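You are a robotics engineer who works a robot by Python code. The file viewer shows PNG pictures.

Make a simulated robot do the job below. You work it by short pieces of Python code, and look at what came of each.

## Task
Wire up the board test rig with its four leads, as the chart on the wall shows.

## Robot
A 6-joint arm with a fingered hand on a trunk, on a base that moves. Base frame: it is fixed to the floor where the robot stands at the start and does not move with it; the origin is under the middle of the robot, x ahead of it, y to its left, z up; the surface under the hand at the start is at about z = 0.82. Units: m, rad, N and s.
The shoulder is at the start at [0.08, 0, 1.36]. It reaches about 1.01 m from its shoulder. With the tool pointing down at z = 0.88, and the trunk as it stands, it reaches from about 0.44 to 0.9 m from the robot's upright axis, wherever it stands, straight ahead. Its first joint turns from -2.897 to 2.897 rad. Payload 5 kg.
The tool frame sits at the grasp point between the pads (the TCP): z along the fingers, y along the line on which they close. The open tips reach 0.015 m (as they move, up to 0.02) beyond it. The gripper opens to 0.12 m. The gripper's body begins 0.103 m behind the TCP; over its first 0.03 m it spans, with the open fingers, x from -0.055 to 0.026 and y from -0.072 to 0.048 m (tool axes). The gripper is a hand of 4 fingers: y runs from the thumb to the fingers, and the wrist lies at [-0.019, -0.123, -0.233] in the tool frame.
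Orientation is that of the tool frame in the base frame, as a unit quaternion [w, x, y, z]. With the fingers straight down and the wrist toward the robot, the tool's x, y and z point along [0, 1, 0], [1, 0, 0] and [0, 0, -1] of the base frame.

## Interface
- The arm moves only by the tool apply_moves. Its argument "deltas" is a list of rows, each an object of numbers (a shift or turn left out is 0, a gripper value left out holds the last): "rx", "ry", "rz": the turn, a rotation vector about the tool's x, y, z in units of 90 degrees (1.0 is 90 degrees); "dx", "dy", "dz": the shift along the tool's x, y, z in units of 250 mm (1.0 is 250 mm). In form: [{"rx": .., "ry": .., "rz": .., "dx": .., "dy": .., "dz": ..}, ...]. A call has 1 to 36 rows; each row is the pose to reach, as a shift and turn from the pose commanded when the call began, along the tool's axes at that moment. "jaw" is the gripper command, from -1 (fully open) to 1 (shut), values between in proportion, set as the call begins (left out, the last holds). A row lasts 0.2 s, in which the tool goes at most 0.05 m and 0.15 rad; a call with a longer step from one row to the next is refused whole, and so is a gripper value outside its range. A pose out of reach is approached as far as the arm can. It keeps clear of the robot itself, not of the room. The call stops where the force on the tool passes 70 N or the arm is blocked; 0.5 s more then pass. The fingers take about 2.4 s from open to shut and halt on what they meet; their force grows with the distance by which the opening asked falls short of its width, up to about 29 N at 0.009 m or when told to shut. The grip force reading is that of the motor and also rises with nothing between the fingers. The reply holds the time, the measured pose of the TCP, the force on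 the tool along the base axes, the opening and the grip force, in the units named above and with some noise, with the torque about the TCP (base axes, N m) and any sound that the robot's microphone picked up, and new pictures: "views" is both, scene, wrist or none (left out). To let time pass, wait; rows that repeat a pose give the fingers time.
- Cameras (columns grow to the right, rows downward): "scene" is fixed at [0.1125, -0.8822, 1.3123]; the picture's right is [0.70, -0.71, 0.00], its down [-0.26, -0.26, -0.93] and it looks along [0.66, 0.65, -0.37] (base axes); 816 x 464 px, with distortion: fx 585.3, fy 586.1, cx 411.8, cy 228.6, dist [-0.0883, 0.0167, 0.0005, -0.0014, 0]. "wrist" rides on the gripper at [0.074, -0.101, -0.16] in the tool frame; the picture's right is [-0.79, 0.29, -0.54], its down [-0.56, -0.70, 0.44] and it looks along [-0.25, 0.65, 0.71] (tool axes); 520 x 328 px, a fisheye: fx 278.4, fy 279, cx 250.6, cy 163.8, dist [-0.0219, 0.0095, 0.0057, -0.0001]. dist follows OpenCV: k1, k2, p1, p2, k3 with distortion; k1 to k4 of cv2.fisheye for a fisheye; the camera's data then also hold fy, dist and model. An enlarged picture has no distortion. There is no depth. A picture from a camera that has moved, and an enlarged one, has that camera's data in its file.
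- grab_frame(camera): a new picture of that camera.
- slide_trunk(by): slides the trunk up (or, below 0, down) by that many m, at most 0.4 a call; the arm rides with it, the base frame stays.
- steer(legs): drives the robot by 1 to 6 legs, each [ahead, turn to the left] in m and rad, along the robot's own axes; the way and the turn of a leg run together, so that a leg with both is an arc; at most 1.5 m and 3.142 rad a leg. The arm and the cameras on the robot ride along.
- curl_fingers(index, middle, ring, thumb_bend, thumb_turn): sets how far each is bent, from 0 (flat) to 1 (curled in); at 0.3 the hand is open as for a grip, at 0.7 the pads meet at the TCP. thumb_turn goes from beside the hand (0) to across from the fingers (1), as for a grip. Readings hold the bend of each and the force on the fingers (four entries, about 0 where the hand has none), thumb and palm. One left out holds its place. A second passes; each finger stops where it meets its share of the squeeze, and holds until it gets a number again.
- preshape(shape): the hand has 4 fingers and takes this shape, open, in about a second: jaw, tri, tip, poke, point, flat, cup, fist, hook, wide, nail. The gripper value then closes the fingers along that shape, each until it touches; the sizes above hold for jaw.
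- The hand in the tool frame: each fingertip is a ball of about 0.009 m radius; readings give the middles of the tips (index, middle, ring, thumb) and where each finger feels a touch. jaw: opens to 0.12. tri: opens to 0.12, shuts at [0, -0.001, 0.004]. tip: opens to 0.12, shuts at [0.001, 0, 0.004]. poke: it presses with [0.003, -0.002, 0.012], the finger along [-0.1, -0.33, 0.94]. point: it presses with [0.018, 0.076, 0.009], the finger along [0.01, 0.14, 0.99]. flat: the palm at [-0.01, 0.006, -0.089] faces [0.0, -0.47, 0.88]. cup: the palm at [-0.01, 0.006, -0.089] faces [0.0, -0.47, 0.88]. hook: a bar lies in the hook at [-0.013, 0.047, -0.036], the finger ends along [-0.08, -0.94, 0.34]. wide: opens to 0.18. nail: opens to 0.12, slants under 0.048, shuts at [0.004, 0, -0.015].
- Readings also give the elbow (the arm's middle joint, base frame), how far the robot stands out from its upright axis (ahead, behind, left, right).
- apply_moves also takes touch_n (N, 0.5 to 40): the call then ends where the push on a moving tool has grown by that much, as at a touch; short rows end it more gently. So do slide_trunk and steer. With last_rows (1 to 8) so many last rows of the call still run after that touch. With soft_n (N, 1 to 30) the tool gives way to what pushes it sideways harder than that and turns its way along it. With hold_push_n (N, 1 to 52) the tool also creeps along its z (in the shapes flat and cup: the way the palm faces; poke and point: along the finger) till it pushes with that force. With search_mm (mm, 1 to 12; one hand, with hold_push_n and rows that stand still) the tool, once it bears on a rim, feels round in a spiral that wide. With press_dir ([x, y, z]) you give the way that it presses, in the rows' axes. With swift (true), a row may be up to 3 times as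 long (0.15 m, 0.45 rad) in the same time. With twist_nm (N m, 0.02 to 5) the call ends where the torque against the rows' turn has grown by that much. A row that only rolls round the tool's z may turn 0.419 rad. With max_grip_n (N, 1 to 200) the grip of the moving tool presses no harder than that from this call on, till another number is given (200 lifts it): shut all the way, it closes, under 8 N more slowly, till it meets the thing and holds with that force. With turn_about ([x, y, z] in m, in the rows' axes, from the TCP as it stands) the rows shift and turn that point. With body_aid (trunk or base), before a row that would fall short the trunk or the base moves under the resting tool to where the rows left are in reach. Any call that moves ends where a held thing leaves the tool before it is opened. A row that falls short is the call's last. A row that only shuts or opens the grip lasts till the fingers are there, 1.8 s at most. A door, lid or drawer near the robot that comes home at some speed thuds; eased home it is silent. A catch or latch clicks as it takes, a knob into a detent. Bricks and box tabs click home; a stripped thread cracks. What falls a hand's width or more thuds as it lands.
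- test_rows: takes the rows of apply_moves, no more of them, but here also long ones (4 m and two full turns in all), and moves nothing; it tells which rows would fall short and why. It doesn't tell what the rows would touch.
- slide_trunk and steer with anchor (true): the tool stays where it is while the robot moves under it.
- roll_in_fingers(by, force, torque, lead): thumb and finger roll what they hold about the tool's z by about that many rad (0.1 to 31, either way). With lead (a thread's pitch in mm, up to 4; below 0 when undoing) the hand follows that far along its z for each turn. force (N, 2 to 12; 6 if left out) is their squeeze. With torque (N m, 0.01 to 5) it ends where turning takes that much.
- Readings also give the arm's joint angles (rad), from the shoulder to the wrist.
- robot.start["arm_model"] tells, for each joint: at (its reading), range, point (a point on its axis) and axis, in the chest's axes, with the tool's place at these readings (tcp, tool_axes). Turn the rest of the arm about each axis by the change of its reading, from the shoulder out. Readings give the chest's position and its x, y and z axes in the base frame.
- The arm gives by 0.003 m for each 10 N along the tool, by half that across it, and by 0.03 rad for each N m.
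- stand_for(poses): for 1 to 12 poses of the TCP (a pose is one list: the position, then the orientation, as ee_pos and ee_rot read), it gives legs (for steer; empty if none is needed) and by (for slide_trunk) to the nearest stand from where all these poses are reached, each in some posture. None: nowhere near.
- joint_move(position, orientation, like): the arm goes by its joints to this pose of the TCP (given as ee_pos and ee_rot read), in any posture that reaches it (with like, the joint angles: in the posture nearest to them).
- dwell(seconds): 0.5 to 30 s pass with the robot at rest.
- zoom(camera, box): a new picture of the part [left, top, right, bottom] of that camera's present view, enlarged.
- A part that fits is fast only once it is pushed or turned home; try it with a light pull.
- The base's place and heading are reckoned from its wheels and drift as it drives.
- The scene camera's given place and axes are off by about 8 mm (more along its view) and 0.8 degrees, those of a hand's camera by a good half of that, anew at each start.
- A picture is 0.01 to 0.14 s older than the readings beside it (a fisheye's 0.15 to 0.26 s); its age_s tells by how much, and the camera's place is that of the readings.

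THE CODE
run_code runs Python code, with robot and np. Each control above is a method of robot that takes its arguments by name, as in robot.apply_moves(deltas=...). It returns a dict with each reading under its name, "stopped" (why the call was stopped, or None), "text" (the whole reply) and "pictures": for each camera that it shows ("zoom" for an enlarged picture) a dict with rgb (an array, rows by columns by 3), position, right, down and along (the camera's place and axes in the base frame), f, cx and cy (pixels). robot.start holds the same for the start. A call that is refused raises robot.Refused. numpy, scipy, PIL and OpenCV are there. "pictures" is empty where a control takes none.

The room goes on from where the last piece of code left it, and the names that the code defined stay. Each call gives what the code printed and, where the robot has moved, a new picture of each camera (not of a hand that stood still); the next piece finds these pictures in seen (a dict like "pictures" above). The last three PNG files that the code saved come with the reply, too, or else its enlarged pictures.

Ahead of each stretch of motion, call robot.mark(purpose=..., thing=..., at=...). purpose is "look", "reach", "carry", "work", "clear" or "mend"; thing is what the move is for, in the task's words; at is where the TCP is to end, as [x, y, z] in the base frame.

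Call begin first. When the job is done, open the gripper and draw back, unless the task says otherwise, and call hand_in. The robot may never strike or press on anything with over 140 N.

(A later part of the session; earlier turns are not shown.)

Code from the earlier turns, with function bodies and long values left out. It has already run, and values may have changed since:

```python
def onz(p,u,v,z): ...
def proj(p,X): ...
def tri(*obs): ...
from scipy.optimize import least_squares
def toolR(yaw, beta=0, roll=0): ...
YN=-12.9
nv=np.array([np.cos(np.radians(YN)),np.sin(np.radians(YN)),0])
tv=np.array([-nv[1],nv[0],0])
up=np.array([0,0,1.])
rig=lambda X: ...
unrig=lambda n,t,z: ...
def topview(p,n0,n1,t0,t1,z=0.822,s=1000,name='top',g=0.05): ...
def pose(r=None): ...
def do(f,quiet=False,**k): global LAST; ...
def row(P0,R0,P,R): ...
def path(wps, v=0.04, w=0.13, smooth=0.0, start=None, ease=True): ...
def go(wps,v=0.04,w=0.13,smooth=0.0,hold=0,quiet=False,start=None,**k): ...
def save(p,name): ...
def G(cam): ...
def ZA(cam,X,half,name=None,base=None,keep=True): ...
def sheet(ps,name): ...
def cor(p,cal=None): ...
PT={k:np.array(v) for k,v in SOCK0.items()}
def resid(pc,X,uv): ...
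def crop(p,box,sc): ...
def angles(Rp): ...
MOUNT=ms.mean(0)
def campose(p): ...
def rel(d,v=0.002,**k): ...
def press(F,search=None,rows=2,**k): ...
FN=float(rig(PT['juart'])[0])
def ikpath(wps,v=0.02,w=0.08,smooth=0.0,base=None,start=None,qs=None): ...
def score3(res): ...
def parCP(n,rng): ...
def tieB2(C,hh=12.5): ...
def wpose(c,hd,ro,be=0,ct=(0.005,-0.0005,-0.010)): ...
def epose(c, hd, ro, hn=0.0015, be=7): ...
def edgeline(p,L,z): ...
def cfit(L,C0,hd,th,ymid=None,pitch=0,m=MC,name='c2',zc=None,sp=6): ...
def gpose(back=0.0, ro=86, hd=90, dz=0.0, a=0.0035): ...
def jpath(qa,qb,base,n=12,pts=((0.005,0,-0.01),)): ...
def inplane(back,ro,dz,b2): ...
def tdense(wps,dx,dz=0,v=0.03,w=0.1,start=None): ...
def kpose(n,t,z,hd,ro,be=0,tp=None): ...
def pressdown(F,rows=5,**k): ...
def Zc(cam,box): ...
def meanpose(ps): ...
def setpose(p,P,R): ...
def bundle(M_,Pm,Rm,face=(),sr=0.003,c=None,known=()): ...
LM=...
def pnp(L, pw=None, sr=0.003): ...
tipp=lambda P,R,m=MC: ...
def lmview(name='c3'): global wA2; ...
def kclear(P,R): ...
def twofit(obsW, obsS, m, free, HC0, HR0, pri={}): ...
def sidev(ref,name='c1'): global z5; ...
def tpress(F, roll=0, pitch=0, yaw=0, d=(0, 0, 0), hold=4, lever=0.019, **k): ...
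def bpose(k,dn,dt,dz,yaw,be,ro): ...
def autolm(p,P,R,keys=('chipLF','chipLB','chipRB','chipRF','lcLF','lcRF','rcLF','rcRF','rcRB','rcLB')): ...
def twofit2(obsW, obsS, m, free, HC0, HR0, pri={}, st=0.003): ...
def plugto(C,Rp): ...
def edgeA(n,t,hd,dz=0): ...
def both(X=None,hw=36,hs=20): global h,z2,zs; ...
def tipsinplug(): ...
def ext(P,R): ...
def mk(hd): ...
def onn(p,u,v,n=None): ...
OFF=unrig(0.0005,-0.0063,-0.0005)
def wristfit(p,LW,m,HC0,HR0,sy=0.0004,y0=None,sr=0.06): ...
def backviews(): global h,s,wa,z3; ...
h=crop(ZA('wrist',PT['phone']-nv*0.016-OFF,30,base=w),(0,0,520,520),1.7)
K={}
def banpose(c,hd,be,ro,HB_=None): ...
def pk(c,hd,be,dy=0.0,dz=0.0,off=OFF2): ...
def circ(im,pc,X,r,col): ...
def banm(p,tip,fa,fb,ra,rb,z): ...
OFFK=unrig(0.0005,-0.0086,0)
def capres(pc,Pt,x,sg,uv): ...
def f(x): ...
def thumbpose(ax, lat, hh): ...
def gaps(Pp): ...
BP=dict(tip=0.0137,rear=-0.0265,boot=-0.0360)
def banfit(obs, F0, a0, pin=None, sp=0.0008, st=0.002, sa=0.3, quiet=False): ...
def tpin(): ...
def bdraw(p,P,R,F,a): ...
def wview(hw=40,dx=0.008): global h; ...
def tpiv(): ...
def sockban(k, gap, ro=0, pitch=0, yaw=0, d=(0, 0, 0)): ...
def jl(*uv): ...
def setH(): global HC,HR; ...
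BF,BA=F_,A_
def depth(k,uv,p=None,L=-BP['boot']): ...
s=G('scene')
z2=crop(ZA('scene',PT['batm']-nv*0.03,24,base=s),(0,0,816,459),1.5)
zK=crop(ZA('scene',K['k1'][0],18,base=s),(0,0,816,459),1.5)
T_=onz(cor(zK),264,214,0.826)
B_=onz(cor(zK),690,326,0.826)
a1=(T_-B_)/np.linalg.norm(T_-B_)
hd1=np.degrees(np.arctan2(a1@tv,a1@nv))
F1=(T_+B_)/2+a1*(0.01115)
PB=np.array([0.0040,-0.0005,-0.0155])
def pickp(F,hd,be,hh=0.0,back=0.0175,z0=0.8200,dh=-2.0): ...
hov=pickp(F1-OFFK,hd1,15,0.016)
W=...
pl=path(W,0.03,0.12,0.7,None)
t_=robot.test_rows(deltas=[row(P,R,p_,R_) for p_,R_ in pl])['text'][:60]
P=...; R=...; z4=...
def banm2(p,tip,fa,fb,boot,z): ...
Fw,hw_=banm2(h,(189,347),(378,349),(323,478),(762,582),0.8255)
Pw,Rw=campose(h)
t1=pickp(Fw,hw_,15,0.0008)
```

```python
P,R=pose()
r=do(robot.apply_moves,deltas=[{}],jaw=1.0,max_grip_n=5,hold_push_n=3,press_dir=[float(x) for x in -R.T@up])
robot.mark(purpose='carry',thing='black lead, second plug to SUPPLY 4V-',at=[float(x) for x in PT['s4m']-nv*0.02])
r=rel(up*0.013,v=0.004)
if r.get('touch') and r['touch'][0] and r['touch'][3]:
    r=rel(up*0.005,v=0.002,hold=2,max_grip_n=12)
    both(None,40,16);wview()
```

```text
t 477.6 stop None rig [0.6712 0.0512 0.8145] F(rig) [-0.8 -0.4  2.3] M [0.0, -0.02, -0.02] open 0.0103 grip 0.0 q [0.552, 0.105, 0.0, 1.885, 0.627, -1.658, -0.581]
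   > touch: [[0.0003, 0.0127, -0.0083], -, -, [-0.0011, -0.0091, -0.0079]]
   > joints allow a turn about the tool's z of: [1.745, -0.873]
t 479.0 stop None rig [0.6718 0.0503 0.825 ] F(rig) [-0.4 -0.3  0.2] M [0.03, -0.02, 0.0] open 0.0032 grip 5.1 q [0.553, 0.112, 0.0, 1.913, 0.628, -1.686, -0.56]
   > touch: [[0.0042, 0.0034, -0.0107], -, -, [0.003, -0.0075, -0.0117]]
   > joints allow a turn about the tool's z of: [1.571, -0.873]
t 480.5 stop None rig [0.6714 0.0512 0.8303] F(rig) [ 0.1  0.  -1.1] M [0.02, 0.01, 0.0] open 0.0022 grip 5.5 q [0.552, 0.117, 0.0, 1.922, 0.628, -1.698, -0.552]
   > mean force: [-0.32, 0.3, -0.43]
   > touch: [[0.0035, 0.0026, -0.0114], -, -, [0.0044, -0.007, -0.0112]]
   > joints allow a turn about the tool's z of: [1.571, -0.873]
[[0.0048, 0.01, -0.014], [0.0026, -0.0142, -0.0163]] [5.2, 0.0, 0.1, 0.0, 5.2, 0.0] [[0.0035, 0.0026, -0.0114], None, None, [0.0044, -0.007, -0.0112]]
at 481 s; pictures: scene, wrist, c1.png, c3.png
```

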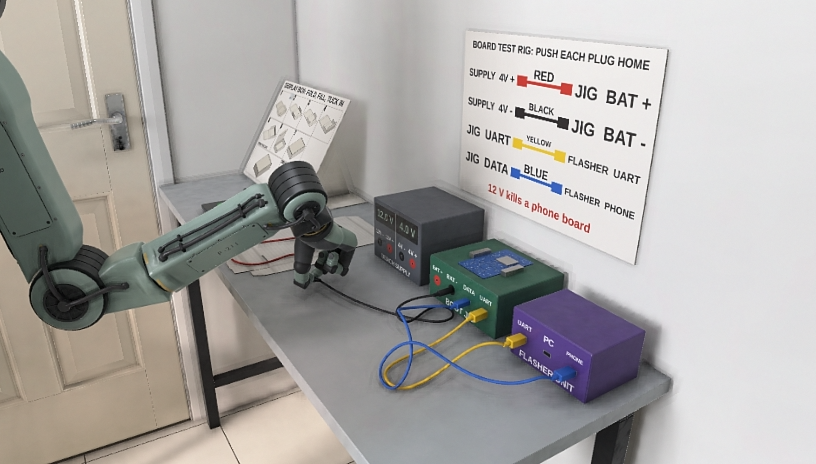

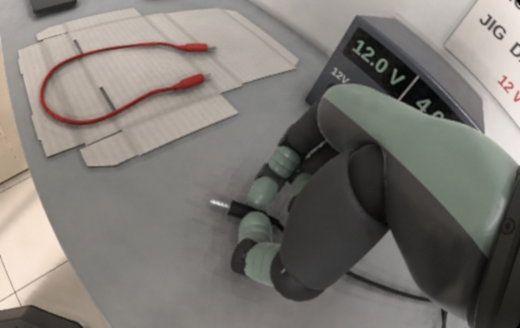

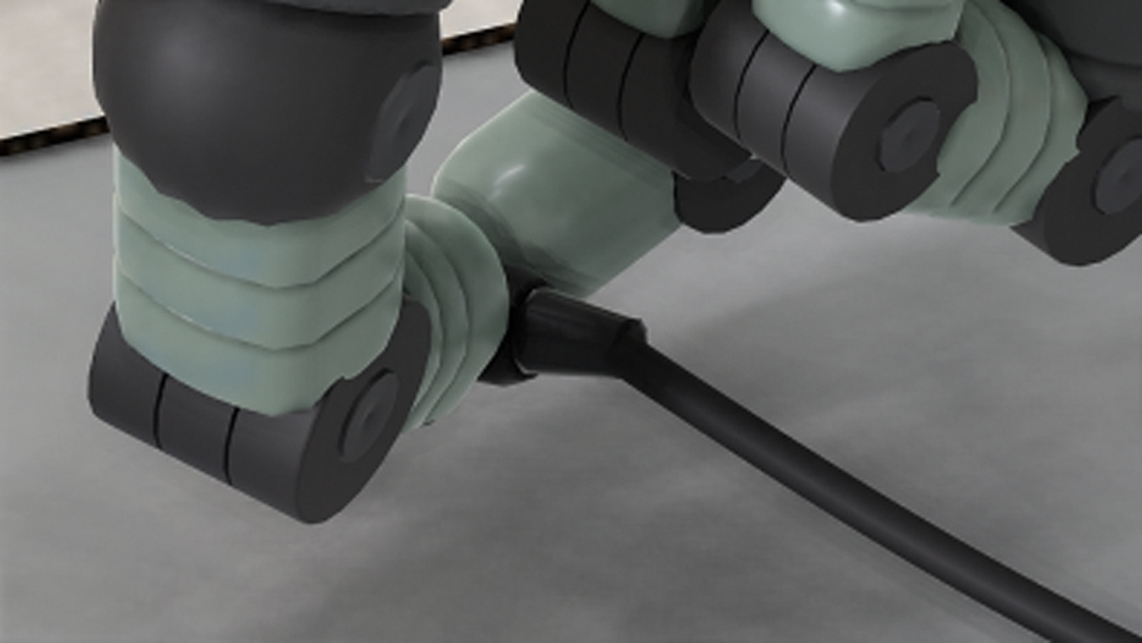

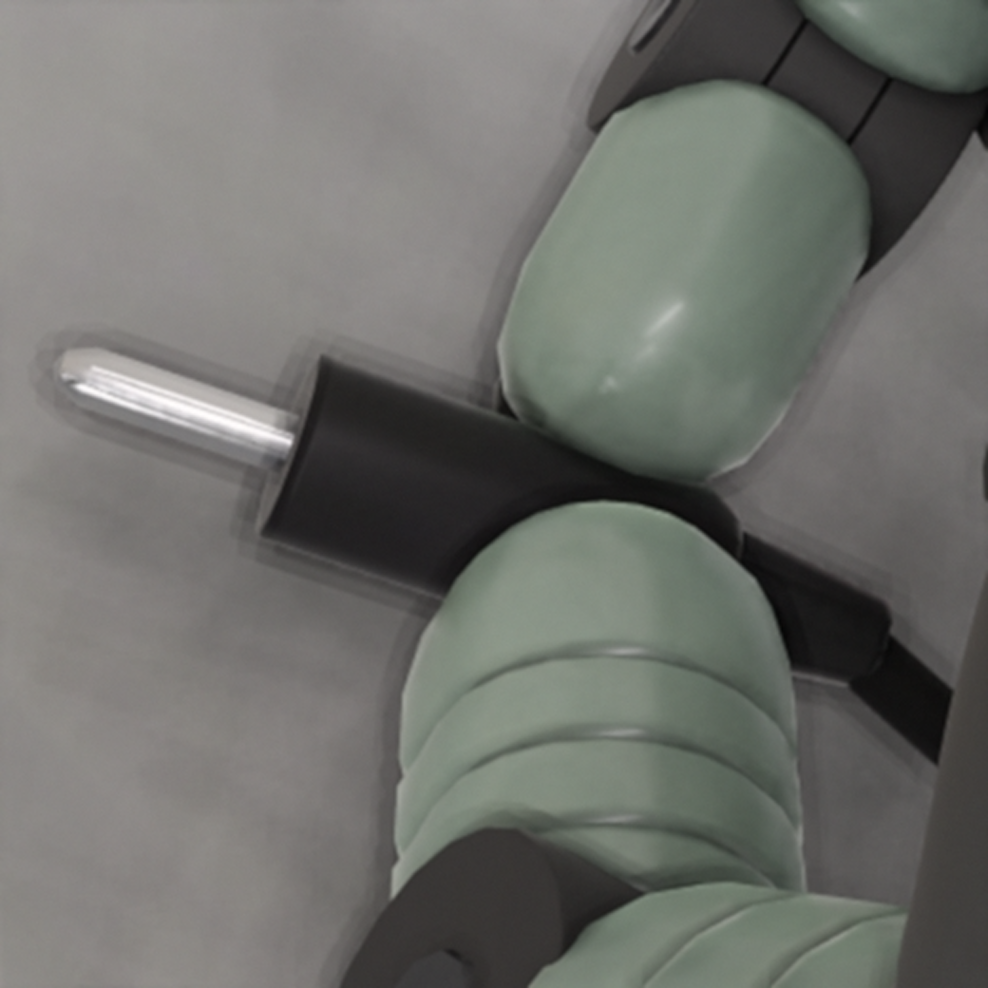

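```python
Pw,Rw=campose(h);P,R=pose();print(tpiv())
LW=[('tip',(60,367),0.0002),('rim',(322,355),0.0002),('rim',(260,533),0.0002),('side',(497,413),0.0002),('side',(440,598),0.0002),('boot',(872,643),0.0004)]
LS=[('boot',(632,348),0.0003),('rear',(533,329),0.0004)]
F_,A_,_=banfit([(h,Pw,Rw,0,LW),(z2,Pw+OFFK+unrig(-0.001,0.001,0),Rw,1,LS)],BF,BA,pin=tpiv(),sp=0.001,st=0.0015)
print(angles(np.c_[R@A_,R[:,1],R[:,2]]),(F_+A_*(0.004-F_[0])/A_[0])*1000)
d_=MOUNT[:3]-F_;print(np.degrees(np.arcsin(d_@A_/np.linalg.norm(d_))))
sheet([bdraw(h,Pw,Rw,F_,A_)],'c3')
```

```text
[ 0.004  -0.0022 -0.0093]
front(tool) [20.  -4.4 -5.6] left 6.8 up -14.6 sd [0.36 0.66 1.06] [1.3 2.3] shift [0.7 0.6 1.8] res [ 0.  -0.2 -0.1 -0.1 -0.   0.5  0.5  0.8  0.1 -0.2 -0.6  0.2  0.8  0.1  0.1  0.5 -0.2  0.6  0.3  1.2  0.2 -0.6]
yaw(rig) 126.0 pitch 0.6 left side up -0.2 [ 4.     -2.4004 -9.7865]
7.29265896341422
at 481 s; pictures: c3.png
```

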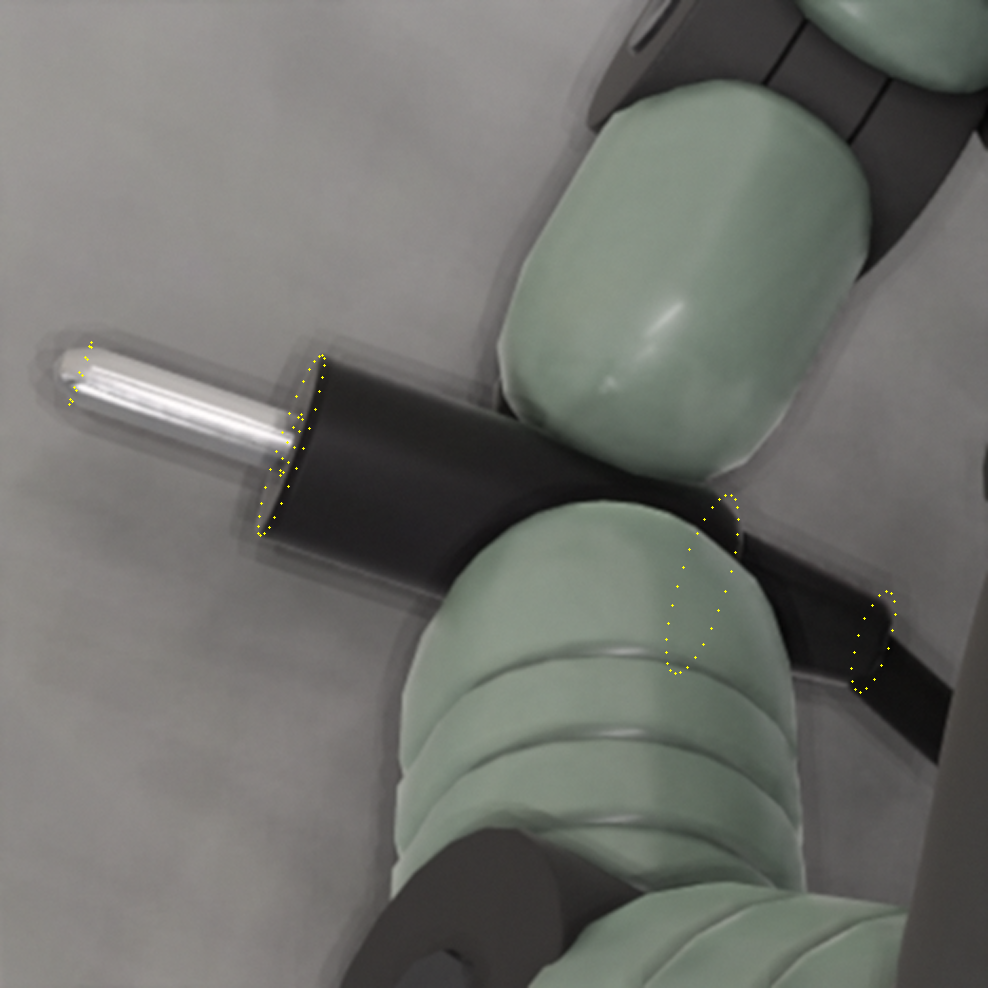

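```python
BF,BA=F_,A_
zS=crop(ZA('scene',unrig(FN,0.025,0.885),40),(0,0,816,459),1.7);save(zS,'c1')
hv=sockban('s4m',0.034,-2,8,-1);hv=(hv[0]-OFF,hv[1]);print(rig(hv[0]),angles(hv[1]))
W=[(unrig(0.680,0.048,0.852),toolR(YN+102,15,0)),(unrig(0.725,0.034,0.860),toolR(YN+45,18,0)),hv]
ikpath(W,v=0.018,w=0.10,smooth=0.8)
P,R=pose();pl=path(W,0.018,0.10,0.8,None);t_=robot.test_rows(deltas=[row(P,R,p_,R_) for p_,R_ in pl])['text'][:100];print(t_)
if 'every' in t_:
    r=go(W,v=0.018,w=0.10,smooth=0.8,hold=1);cur=W[-1]
    print(r['fingertips'][::3],r['finger forces'],r.get('touch'))
    if r.get('touch'): wview()
```

```text
[0.7746 0.018  0.843 ] yaw(rig) -8.6 pitch 22.3 left side up -2.9
rows 24 maxerr 0.0000 qmin [ 0.04 -0.    0.    1.72 -0.7  -1.8  -0.51] qmax [ 0.55  0.28  0.    2.14  0.62 -1.43  1.8 ] maxstep 0.12 elbow low z,n [0.923 0.255]
every row is in reach
fingertips at the last pose, as now bent (base frame): [[0.756, -0.164, 0.858]
t 486.0 stop None rig [0.7752 0.0187 0.8429] F(rig) [-0.1 -0.2 -1. ] M [0.01, 0.01, 0.01] open 0.0021 grip 5.5 q [0.033, 0.278, 0.0, 1.721, -0.703, -1.792, 1.803]
   > touch: [[0.0027, 0.0032, -0.0098], -, -, [0.0028, -0.007, -0.011]]
   > joints allow a turn about the tool's z of: [0.349, -3.84]
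[[0.0048, 0.01, -0.014], [0.0024, -0.014, -0.0166]] [4.8, 0.0, 0.0, 0.0, 4.6, 0.0] [[0.0027, 0.0032, -0.0098], None, None, [0.0028, -0.007, -0.011]]
at 486 s; pictures: scene, wrist, c1.png, c3.png
```

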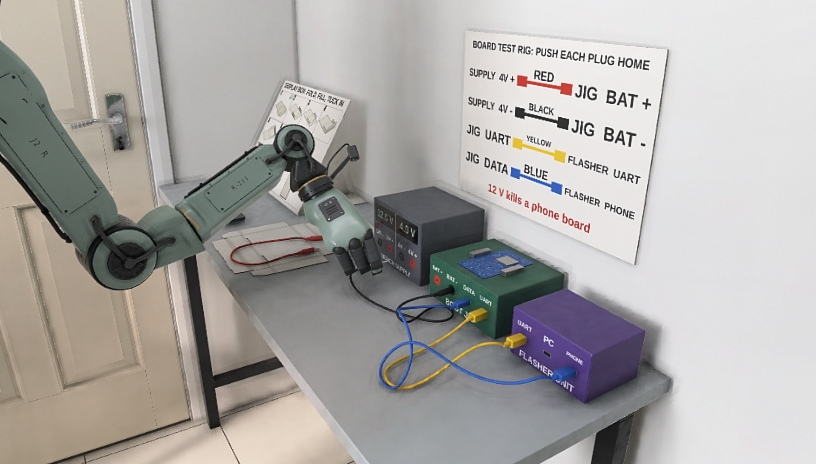

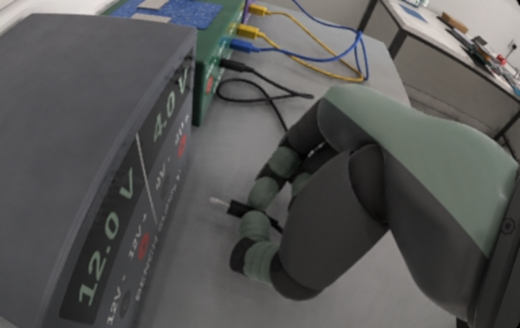

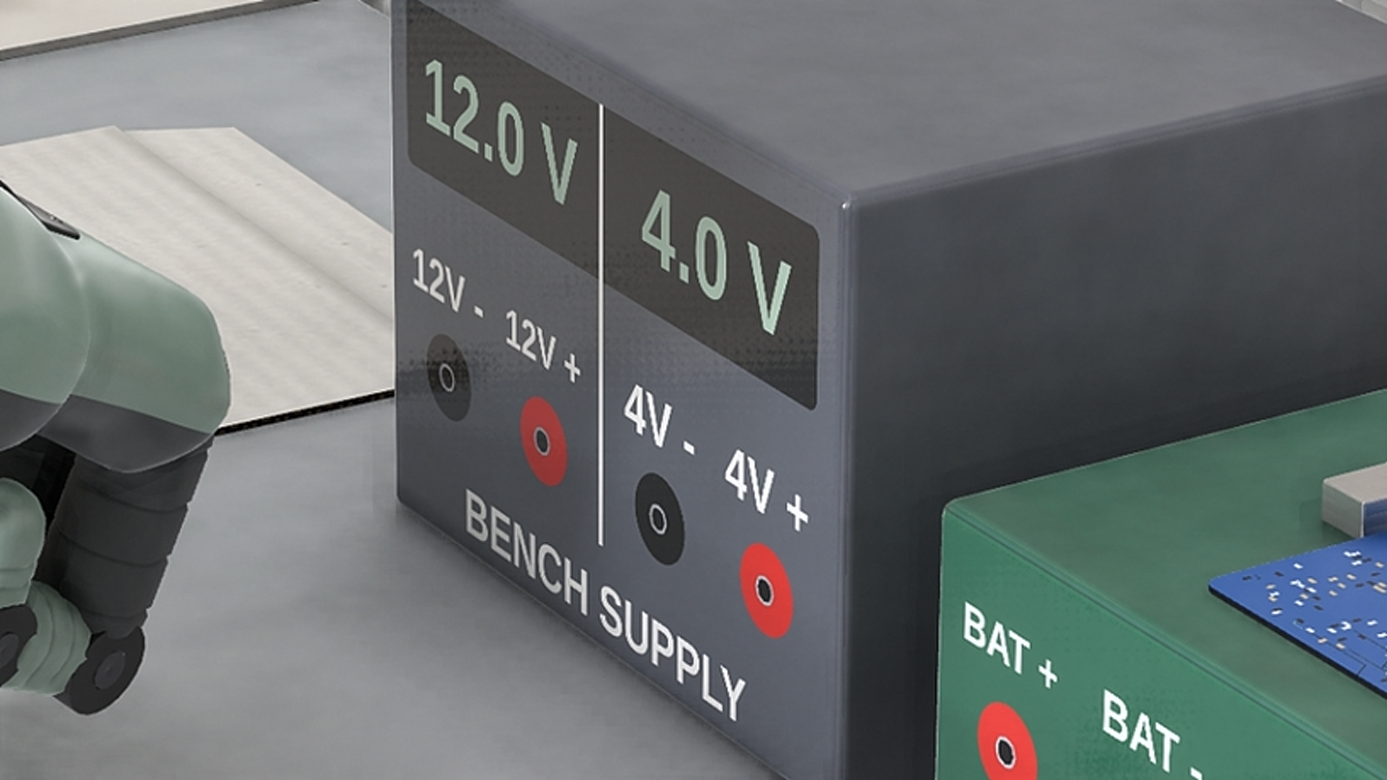

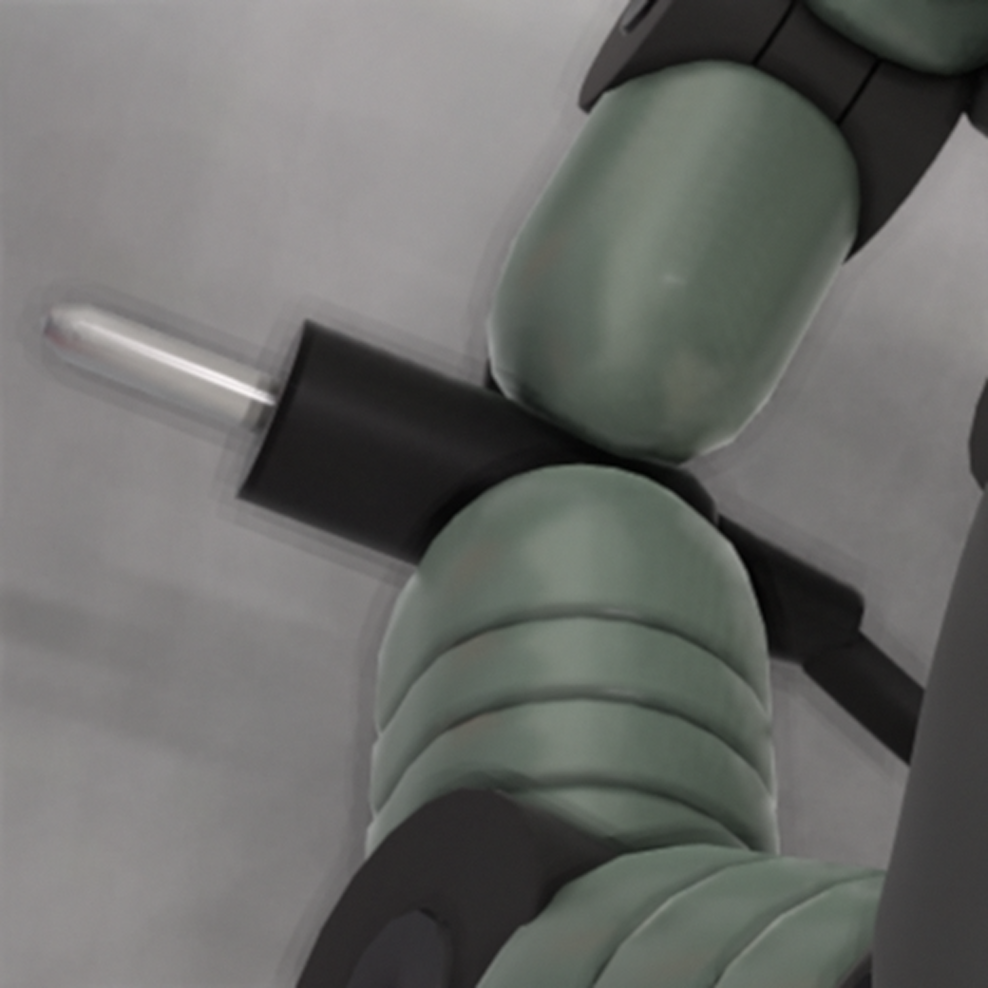

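```python
hC=h
wB=crop(Zc('wrist',[105,115,255,265]),(0,0,520,520),2.2);save(wB,'c2')
wC=crop(Zc('wrist',[160,10,280,130]),(0,0,520,520),2.0);save(wC,'c3')
s=G('scene');z2=crop(ZA('scene',PT['s4m']-nv*0.045,26,base=s),(0,0,816,459),1.5);save(z2,'c1')
```

```text
at 486 s; pictures: c2.png, c3.png, c1.png
```

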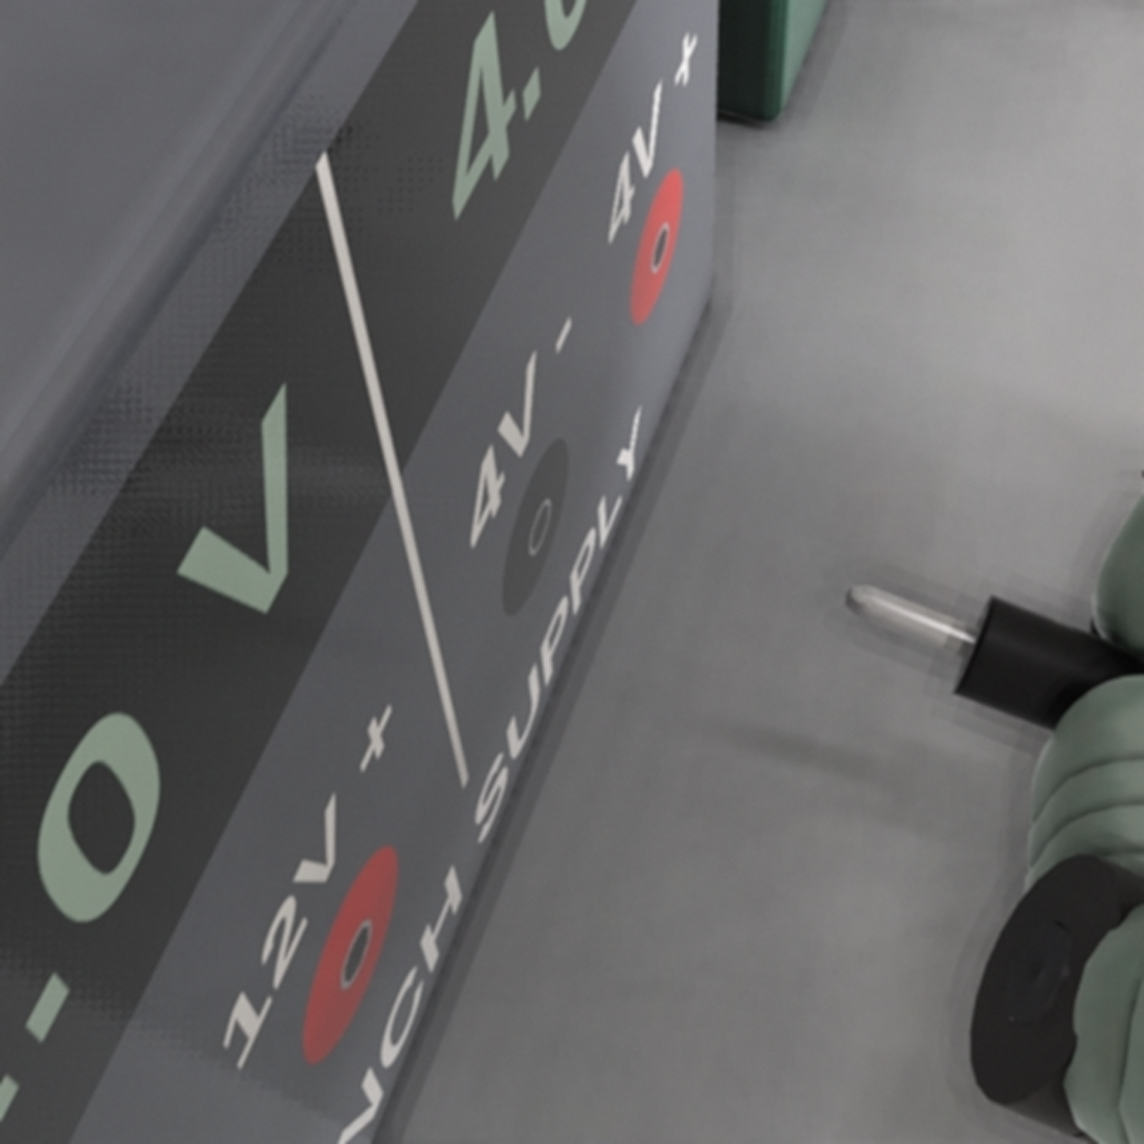

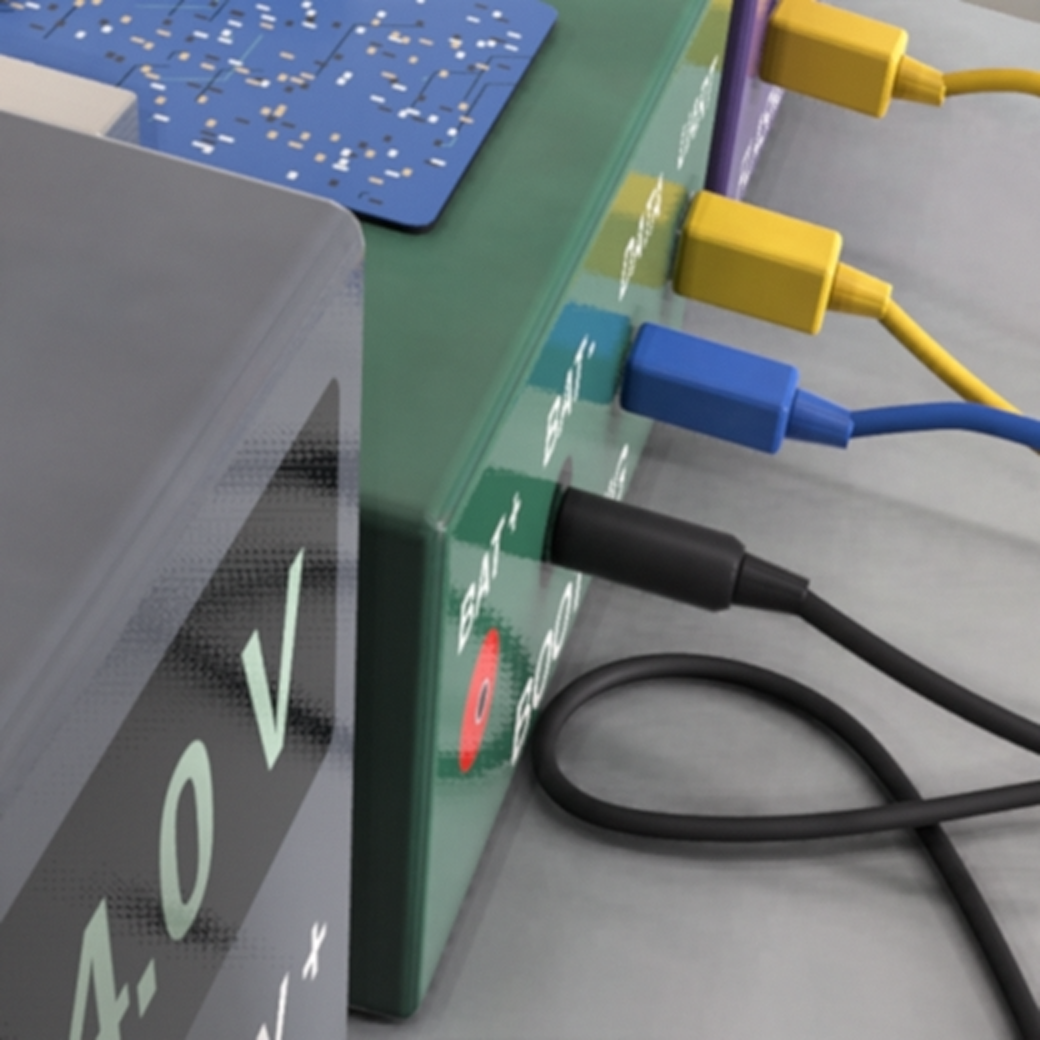

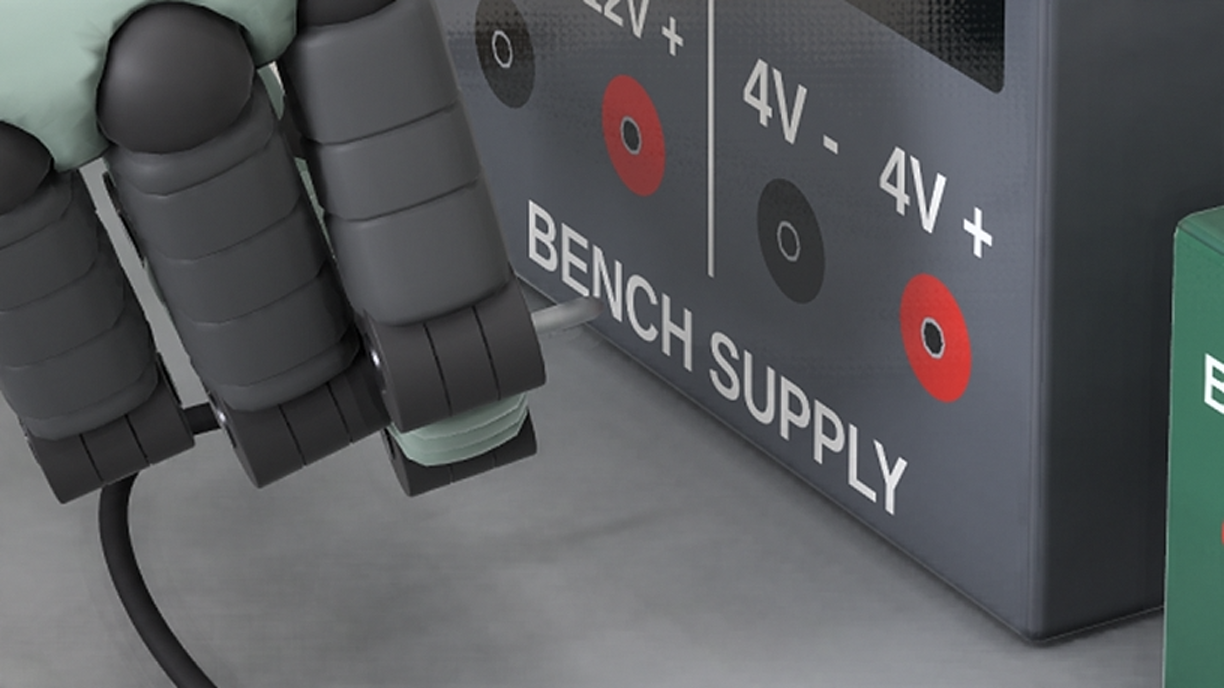

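```python
for k,uv in (('s4m',(789,242)),('s4p',(933,338)),('s12p',(631,135)),('s12m',(502,48))): print(k,rig(onn(z2,*uv,n=FN)),rig(PT[k]))
for k,uv in (('lineT',(602,104)),('lineB',(601,544)),('dot4',(684,275)),('V4b',(772,333)),('V12b',(561,204)),('plus4',(798,513)),('min4',(690,448)),('plus12',(573,367)),('dot12',(489,155))): LM[k]=onn(zS,*uv,n=FN)
Lm=[(PT['s4m'],wB,(540,527)),(PT['s4p'],wB,(660,248)),(PT['s12p'],wB,(357,954)),('lineT',wB,(322,160)),('lineB',wB,(465,781)),('dot4',wB,(532,99)),('plus4',wB,(686,59)),('min4',wB,(564,336)),('plus12',wB,(376,738)),('dot12',wB,(47,1007)),(PT['batp'],wC,(482,702)),('bLT',wC,(783,403)),('lcRF',wC,(137,96))]
Pb,Rb_=pnp(Lm,sr=0.003)
hT=setpose(hC,Pb,Rb_)
X,e=tri((cor(hT),44,321),(cor(z2),601,305));print('tip tri',rig(X),e,(rig(X-PT['s4m'])*1000).round(1))
LW=[('tip',(44,321),0.0002),('rim',(306,321),0.0002),('rim',(238,495),0.0002),('side',(485,389),0.0002),('side',(418,563),0.0002),('boot',(836,628),0.0004)]
LS=[('tip',(601,305),0.0002),('pin',(540,309),0.0003),('pin',(545,337),0.0003)]
F_,A_,sh=banfit([(hT,Pb,Rb_,0,LW),(z2,Pb,Rb_,1,LS)],BF,BA,pin=np.array([0.003,-0.002,-0.0095]),sp=0.0007,sa=0.1,st=0.0003)
tipw=Pb+Rb_@(F_+A_*BP['tip']);print('tip - socket',(rig(tipw-PT['s4m'])*1000).round(1),angles(np.c_[Rb_@A_,Rb_[:,1],Rb_[:,2]]))
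```

```text
s4m [0.8395 0.0132 0.857 ] [0.8393 0.013  0.8574]
s4p [ 0.8395 -0.0248  0.8571] [ 0.8393 -0.025   0.8574]
s12p [0.8395 0.0573 0.8572] [0.8393 0.0569 0.8574]
s12m [0.8395 0.0955 0.8573] [0.8393 0.0948 0.8575]
off(rig) mm [ 0.57 -5.76 -0.06] rot [ 0.09 -0.21 -0.36] sd [0.1  0.19 0.28] res [-0.9  1.6 -1.2  1.5 -0.3  0.7 -0.4 -0.9  1.2 -0.1 -0.7  0.7 -0.4  0.4  0.2 -1.7  0.5 -1.5  1.8 -0.6 -2.5  0.8  1.7 -0.   1.3 -1.5]
tip tri [0.8076 0.0112 0.8557] [0.0002, 0.0002] [-31.7  -1.8  -1.7]
front(tool) [20.  -2.7 -3.6] left 3.1 up -16.7 sd [0.13 0.17 0.25] [0.6 1. ] shift [-0.2  0.  -0.1] res [ 0.6  0.1 -0.5 -0.3 -0.4  0.   0.2 -0.3  1.6 -0.   0.4 -0.3  0.6  0.5 -0.1 -1.1  0.3 -0.6  0.3 -0.4 -0.6 -0.4]
tip - socket [-31.7  -1.9  -1.5] yaw(rig) -5.0 pitch 6.1 left side up -3.1
at 486 s; pictures: none, as the robot has not moved
```

```python
BF,BA=F_,A_
PT['s4m']=onn(z2,789,242,n=FN)*0.5+PT['s4m']*0.5;PT['s4p']=onn(z2,933,338,n=FN)*0.5+PT['s4p']*0.5
t1=sockban('s4m',0.005,-3,0,-1.5)
r=go([t1],v=0.008,w=0.04,hold=1,start=(Pb,Rb_),touch_n=2.5);cur=t1
print(r['fingertips'][::3],r['finger forces'])
wview(52,0.018)
s=G('scene');z2=crop(ZA('scene',PT['s4m']-nv*0.02,18,base=s),(0,0,816,459),1.5);save(z2,'c1')
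wC=crop(Zc('wrist',[150,20,300,170]),(0,0,520,520),2.0);save(wC,'c2')
```

```text
t 487.5 stop None rig [0.8008 0.0183 0.8475] F(rig) [-0.1 -0.2 -0.2] M [-0.01, 0.03, 0.01] open 0.0021 grip 5.8 q [0.061, 0.379, 0.0, 1.613, -0.668, -1.819, 1.693]
   > touch: [[0.0032, 0.0027, -0.0103], -, -, [0.0026, -0.0077, -0.0113]]
   > joints allow a turn about the tool's z of: [0.349, -3.665]
[[0.0048, 0.01, -0.014], [0.0024, -0.014, -0.0166]] [4.7, 0.0, 0.1, 0.1, 4.5, 0.0]
at 488 s; pictures: scene, wrist, c3.png, c1.png, c2.png
```

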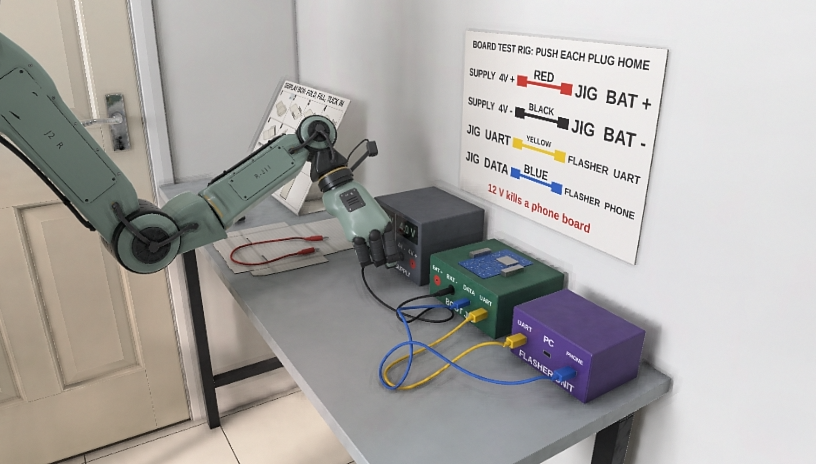

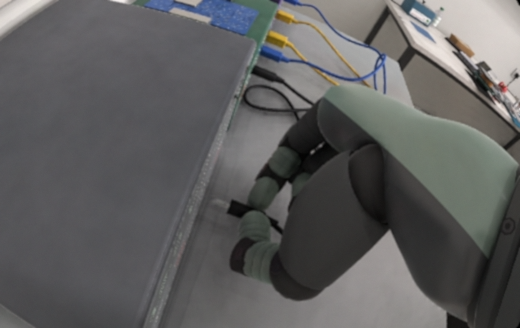

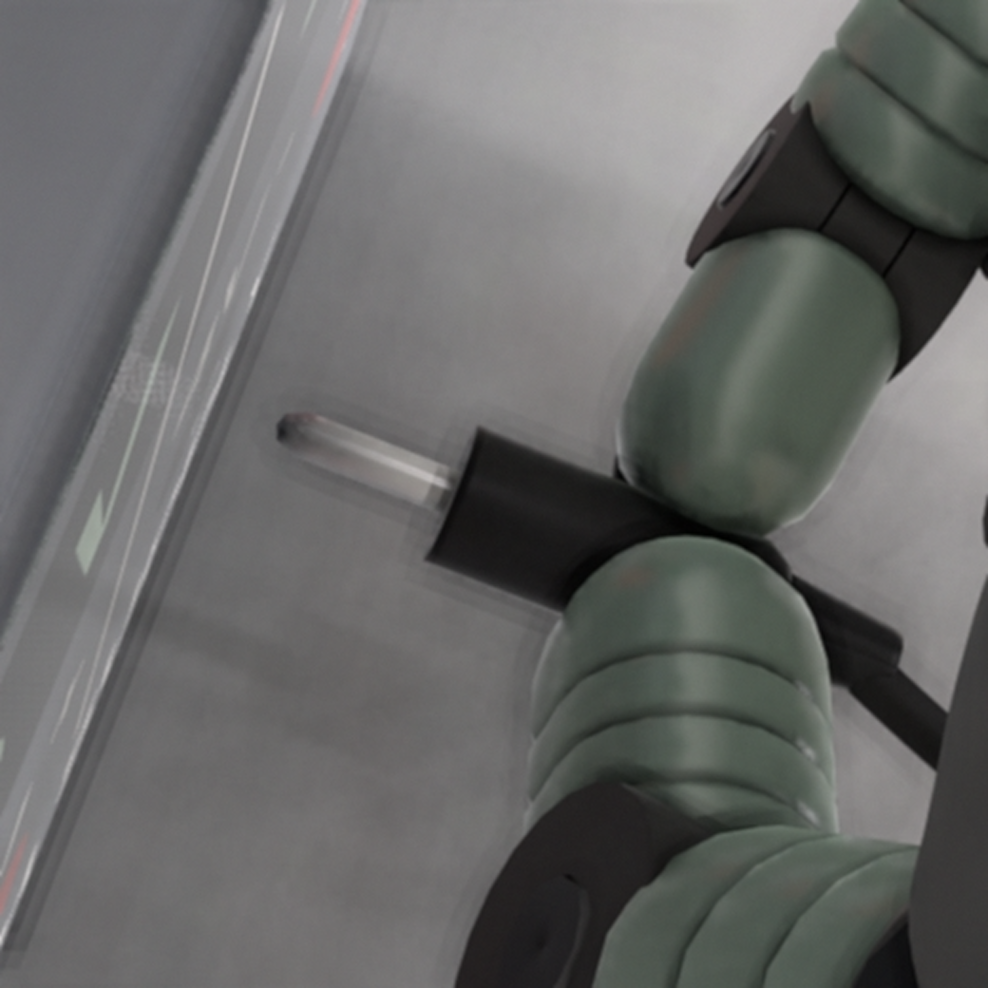

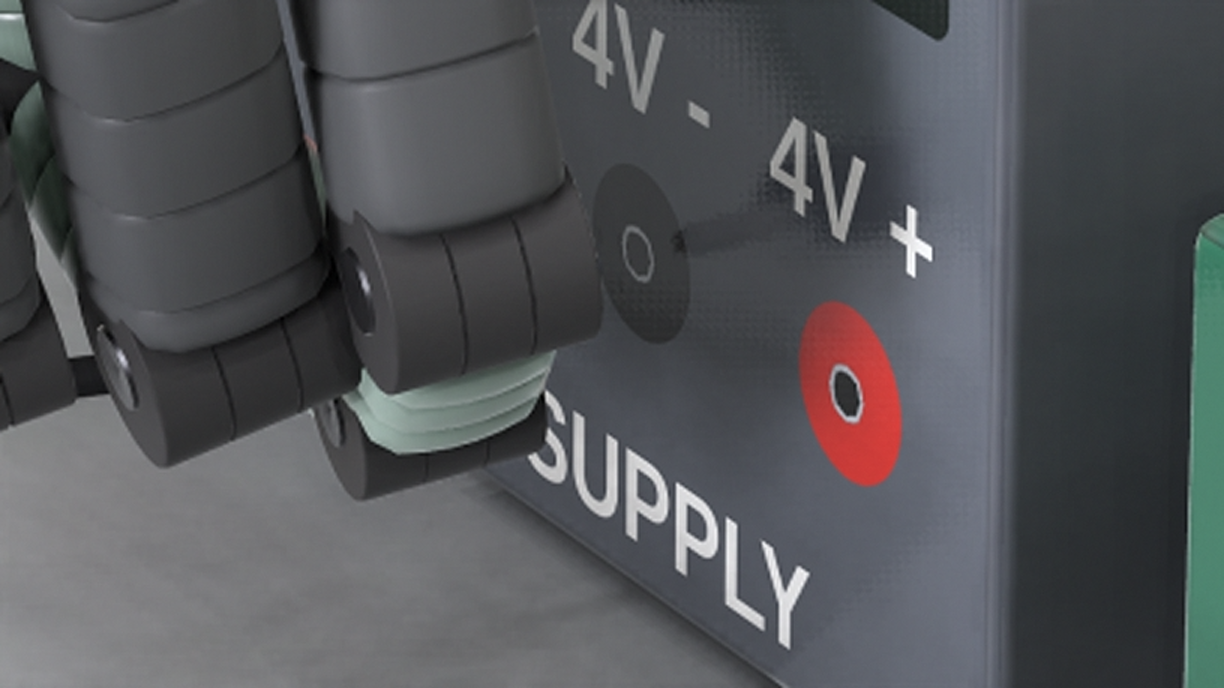

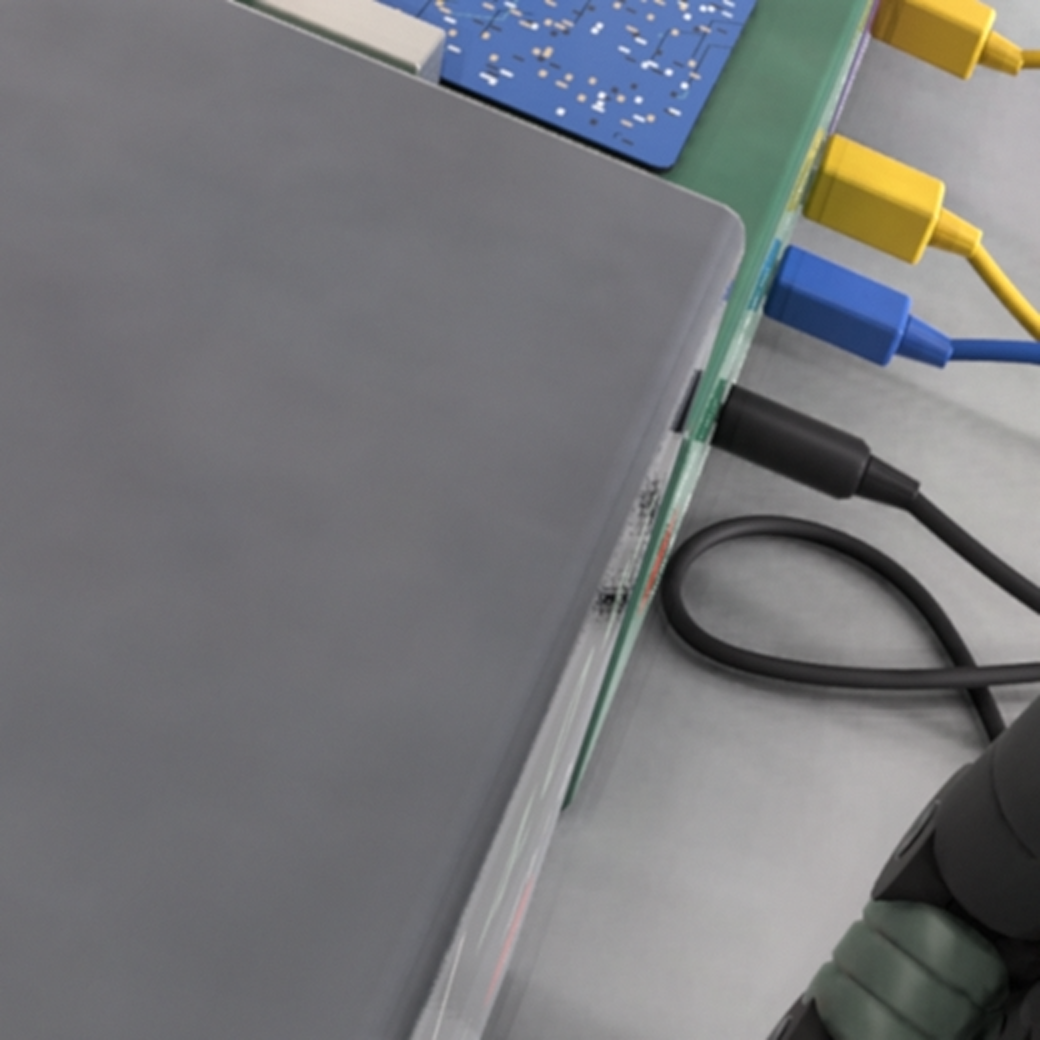

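```python
Lm=[('lcRF',wC,(443,33)),('bLT',wC,(897,336)),('bRT',wC,(909,297)),(PT['s4p'],wC,(511,942))]
Pb2,Rb2=pnp(Lm,sr=0.003)
hT=setpose(h,Pb2,Rb2)
def tipfit(wp,uw,zp,um):
    def f(X):
        Xm=X+2*nv*(FN-X@nv);return np.r_[resid(cor(wp),X,uw),resid(cor(zp),Xm,um)]
    s_=least_squares(f,PT['s4m']-nv*0.005,x_scale=0.001);return s_.x,(s_.fun*1000).round(2)
X,e=tipfit(hT,(277,427),z2,(676,243));print((rig(X-PT['s4m'])*1000).round(1),e)
tipw=Pb2+Rb2@(BF+BA*BP['tip']);print('model tip - socket',(rig(tipw-PT['s4m'])*1000).round(1),proj(cor(hT),tipw),proj(cor(z2),tipw+2*nv*(FN-tipw@nv)),proj(cor(z2),tipw),proj(cor(z2),PT['s4m']))
print(rig(Pb2),rig(cur[0]),angles(Rb2),angles(cur[1]))
```

```text
off(rig) mm [ 0.02 -5.35  0.59] rot [-0.27 -0.3  -0.26] sd [0.23 0.51 0.65] res [ 3.1  0.8  1.3 -4.2 -2.2  2.4 -2.1  1.2]
[-5.4  0.4 -0.1] [-0.73  0.12  0.71 -0.18]
model tip - socket [-6.2  0.3  0.8] [280.1034 426.9418] [690.8389 231.1965] [580.9032 258.8414] [636.8626 253.7462]
[0.8013 0.0131 0.8484] [0.8025 0.0127 0.8479] yaw(rig) -5.7 pitch 17.0 left side up -2.8 yaw(rig) -5.4 pitch 16.5 left side up -3.0
at 488 s; pictures: none, as the robot has not moved
```

```python
robot.mark(purpose='work',thing='black plug into SUPPLY 4V-',at=[float(x) for x in sockban('s4m',-0.0137,-3,0,-1.5)[0]-OFF])
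t1=(Pb2+unrig(0.0135,-0.0004,-0.0004),Rb2)
r=go([t1],v=0.0015,w=0.02,hold=1,start=(Pb2,Rb2),touch_n=2.8)
print(r['fingertips'][::3],r['finger forces'])
wview(52,0.018)
s=G('scene');z2=crop(ZA('scene',PT['s4m']-nv*0.02,18,base=s),(0,0,816,459),1.5);save(z2,'c1')
```

```text
t 489.8 stop stopped in row 9: the force on the tool changed by as much as was asked; the commanded pose now lies on the row's line, as far along as the tool got rig [0.8105 0.0173 0.8484] F(rig) [-0.7  0.3  0.2] M [0.0, 0.01, 0.0] open 0.0023 grip 8.0 q [0.066, 0.4, 0.0, 1.58, -0.665, -1.805, 1.698]
   > touch: [[0.0024, 0.0027, -0.0083], -, -, [0.0034, -0.0069, -0.0101]]
   > joints allow a turn about the tool's z of: [0.349, -3.665]
   > stopped in row 9: the force on the tool changed by as much as was asked; the commanded pose now lies on the row's line, as far along as the tool got
[[0.0048, 0.01, -0.014], [0.0034, -0.013, -0.017]] [7.5, 0.0, 0.0, 0.0, 7.2, 0.0]
at 490 s; pictures: scene, wrist, c3.png, c1.png
```

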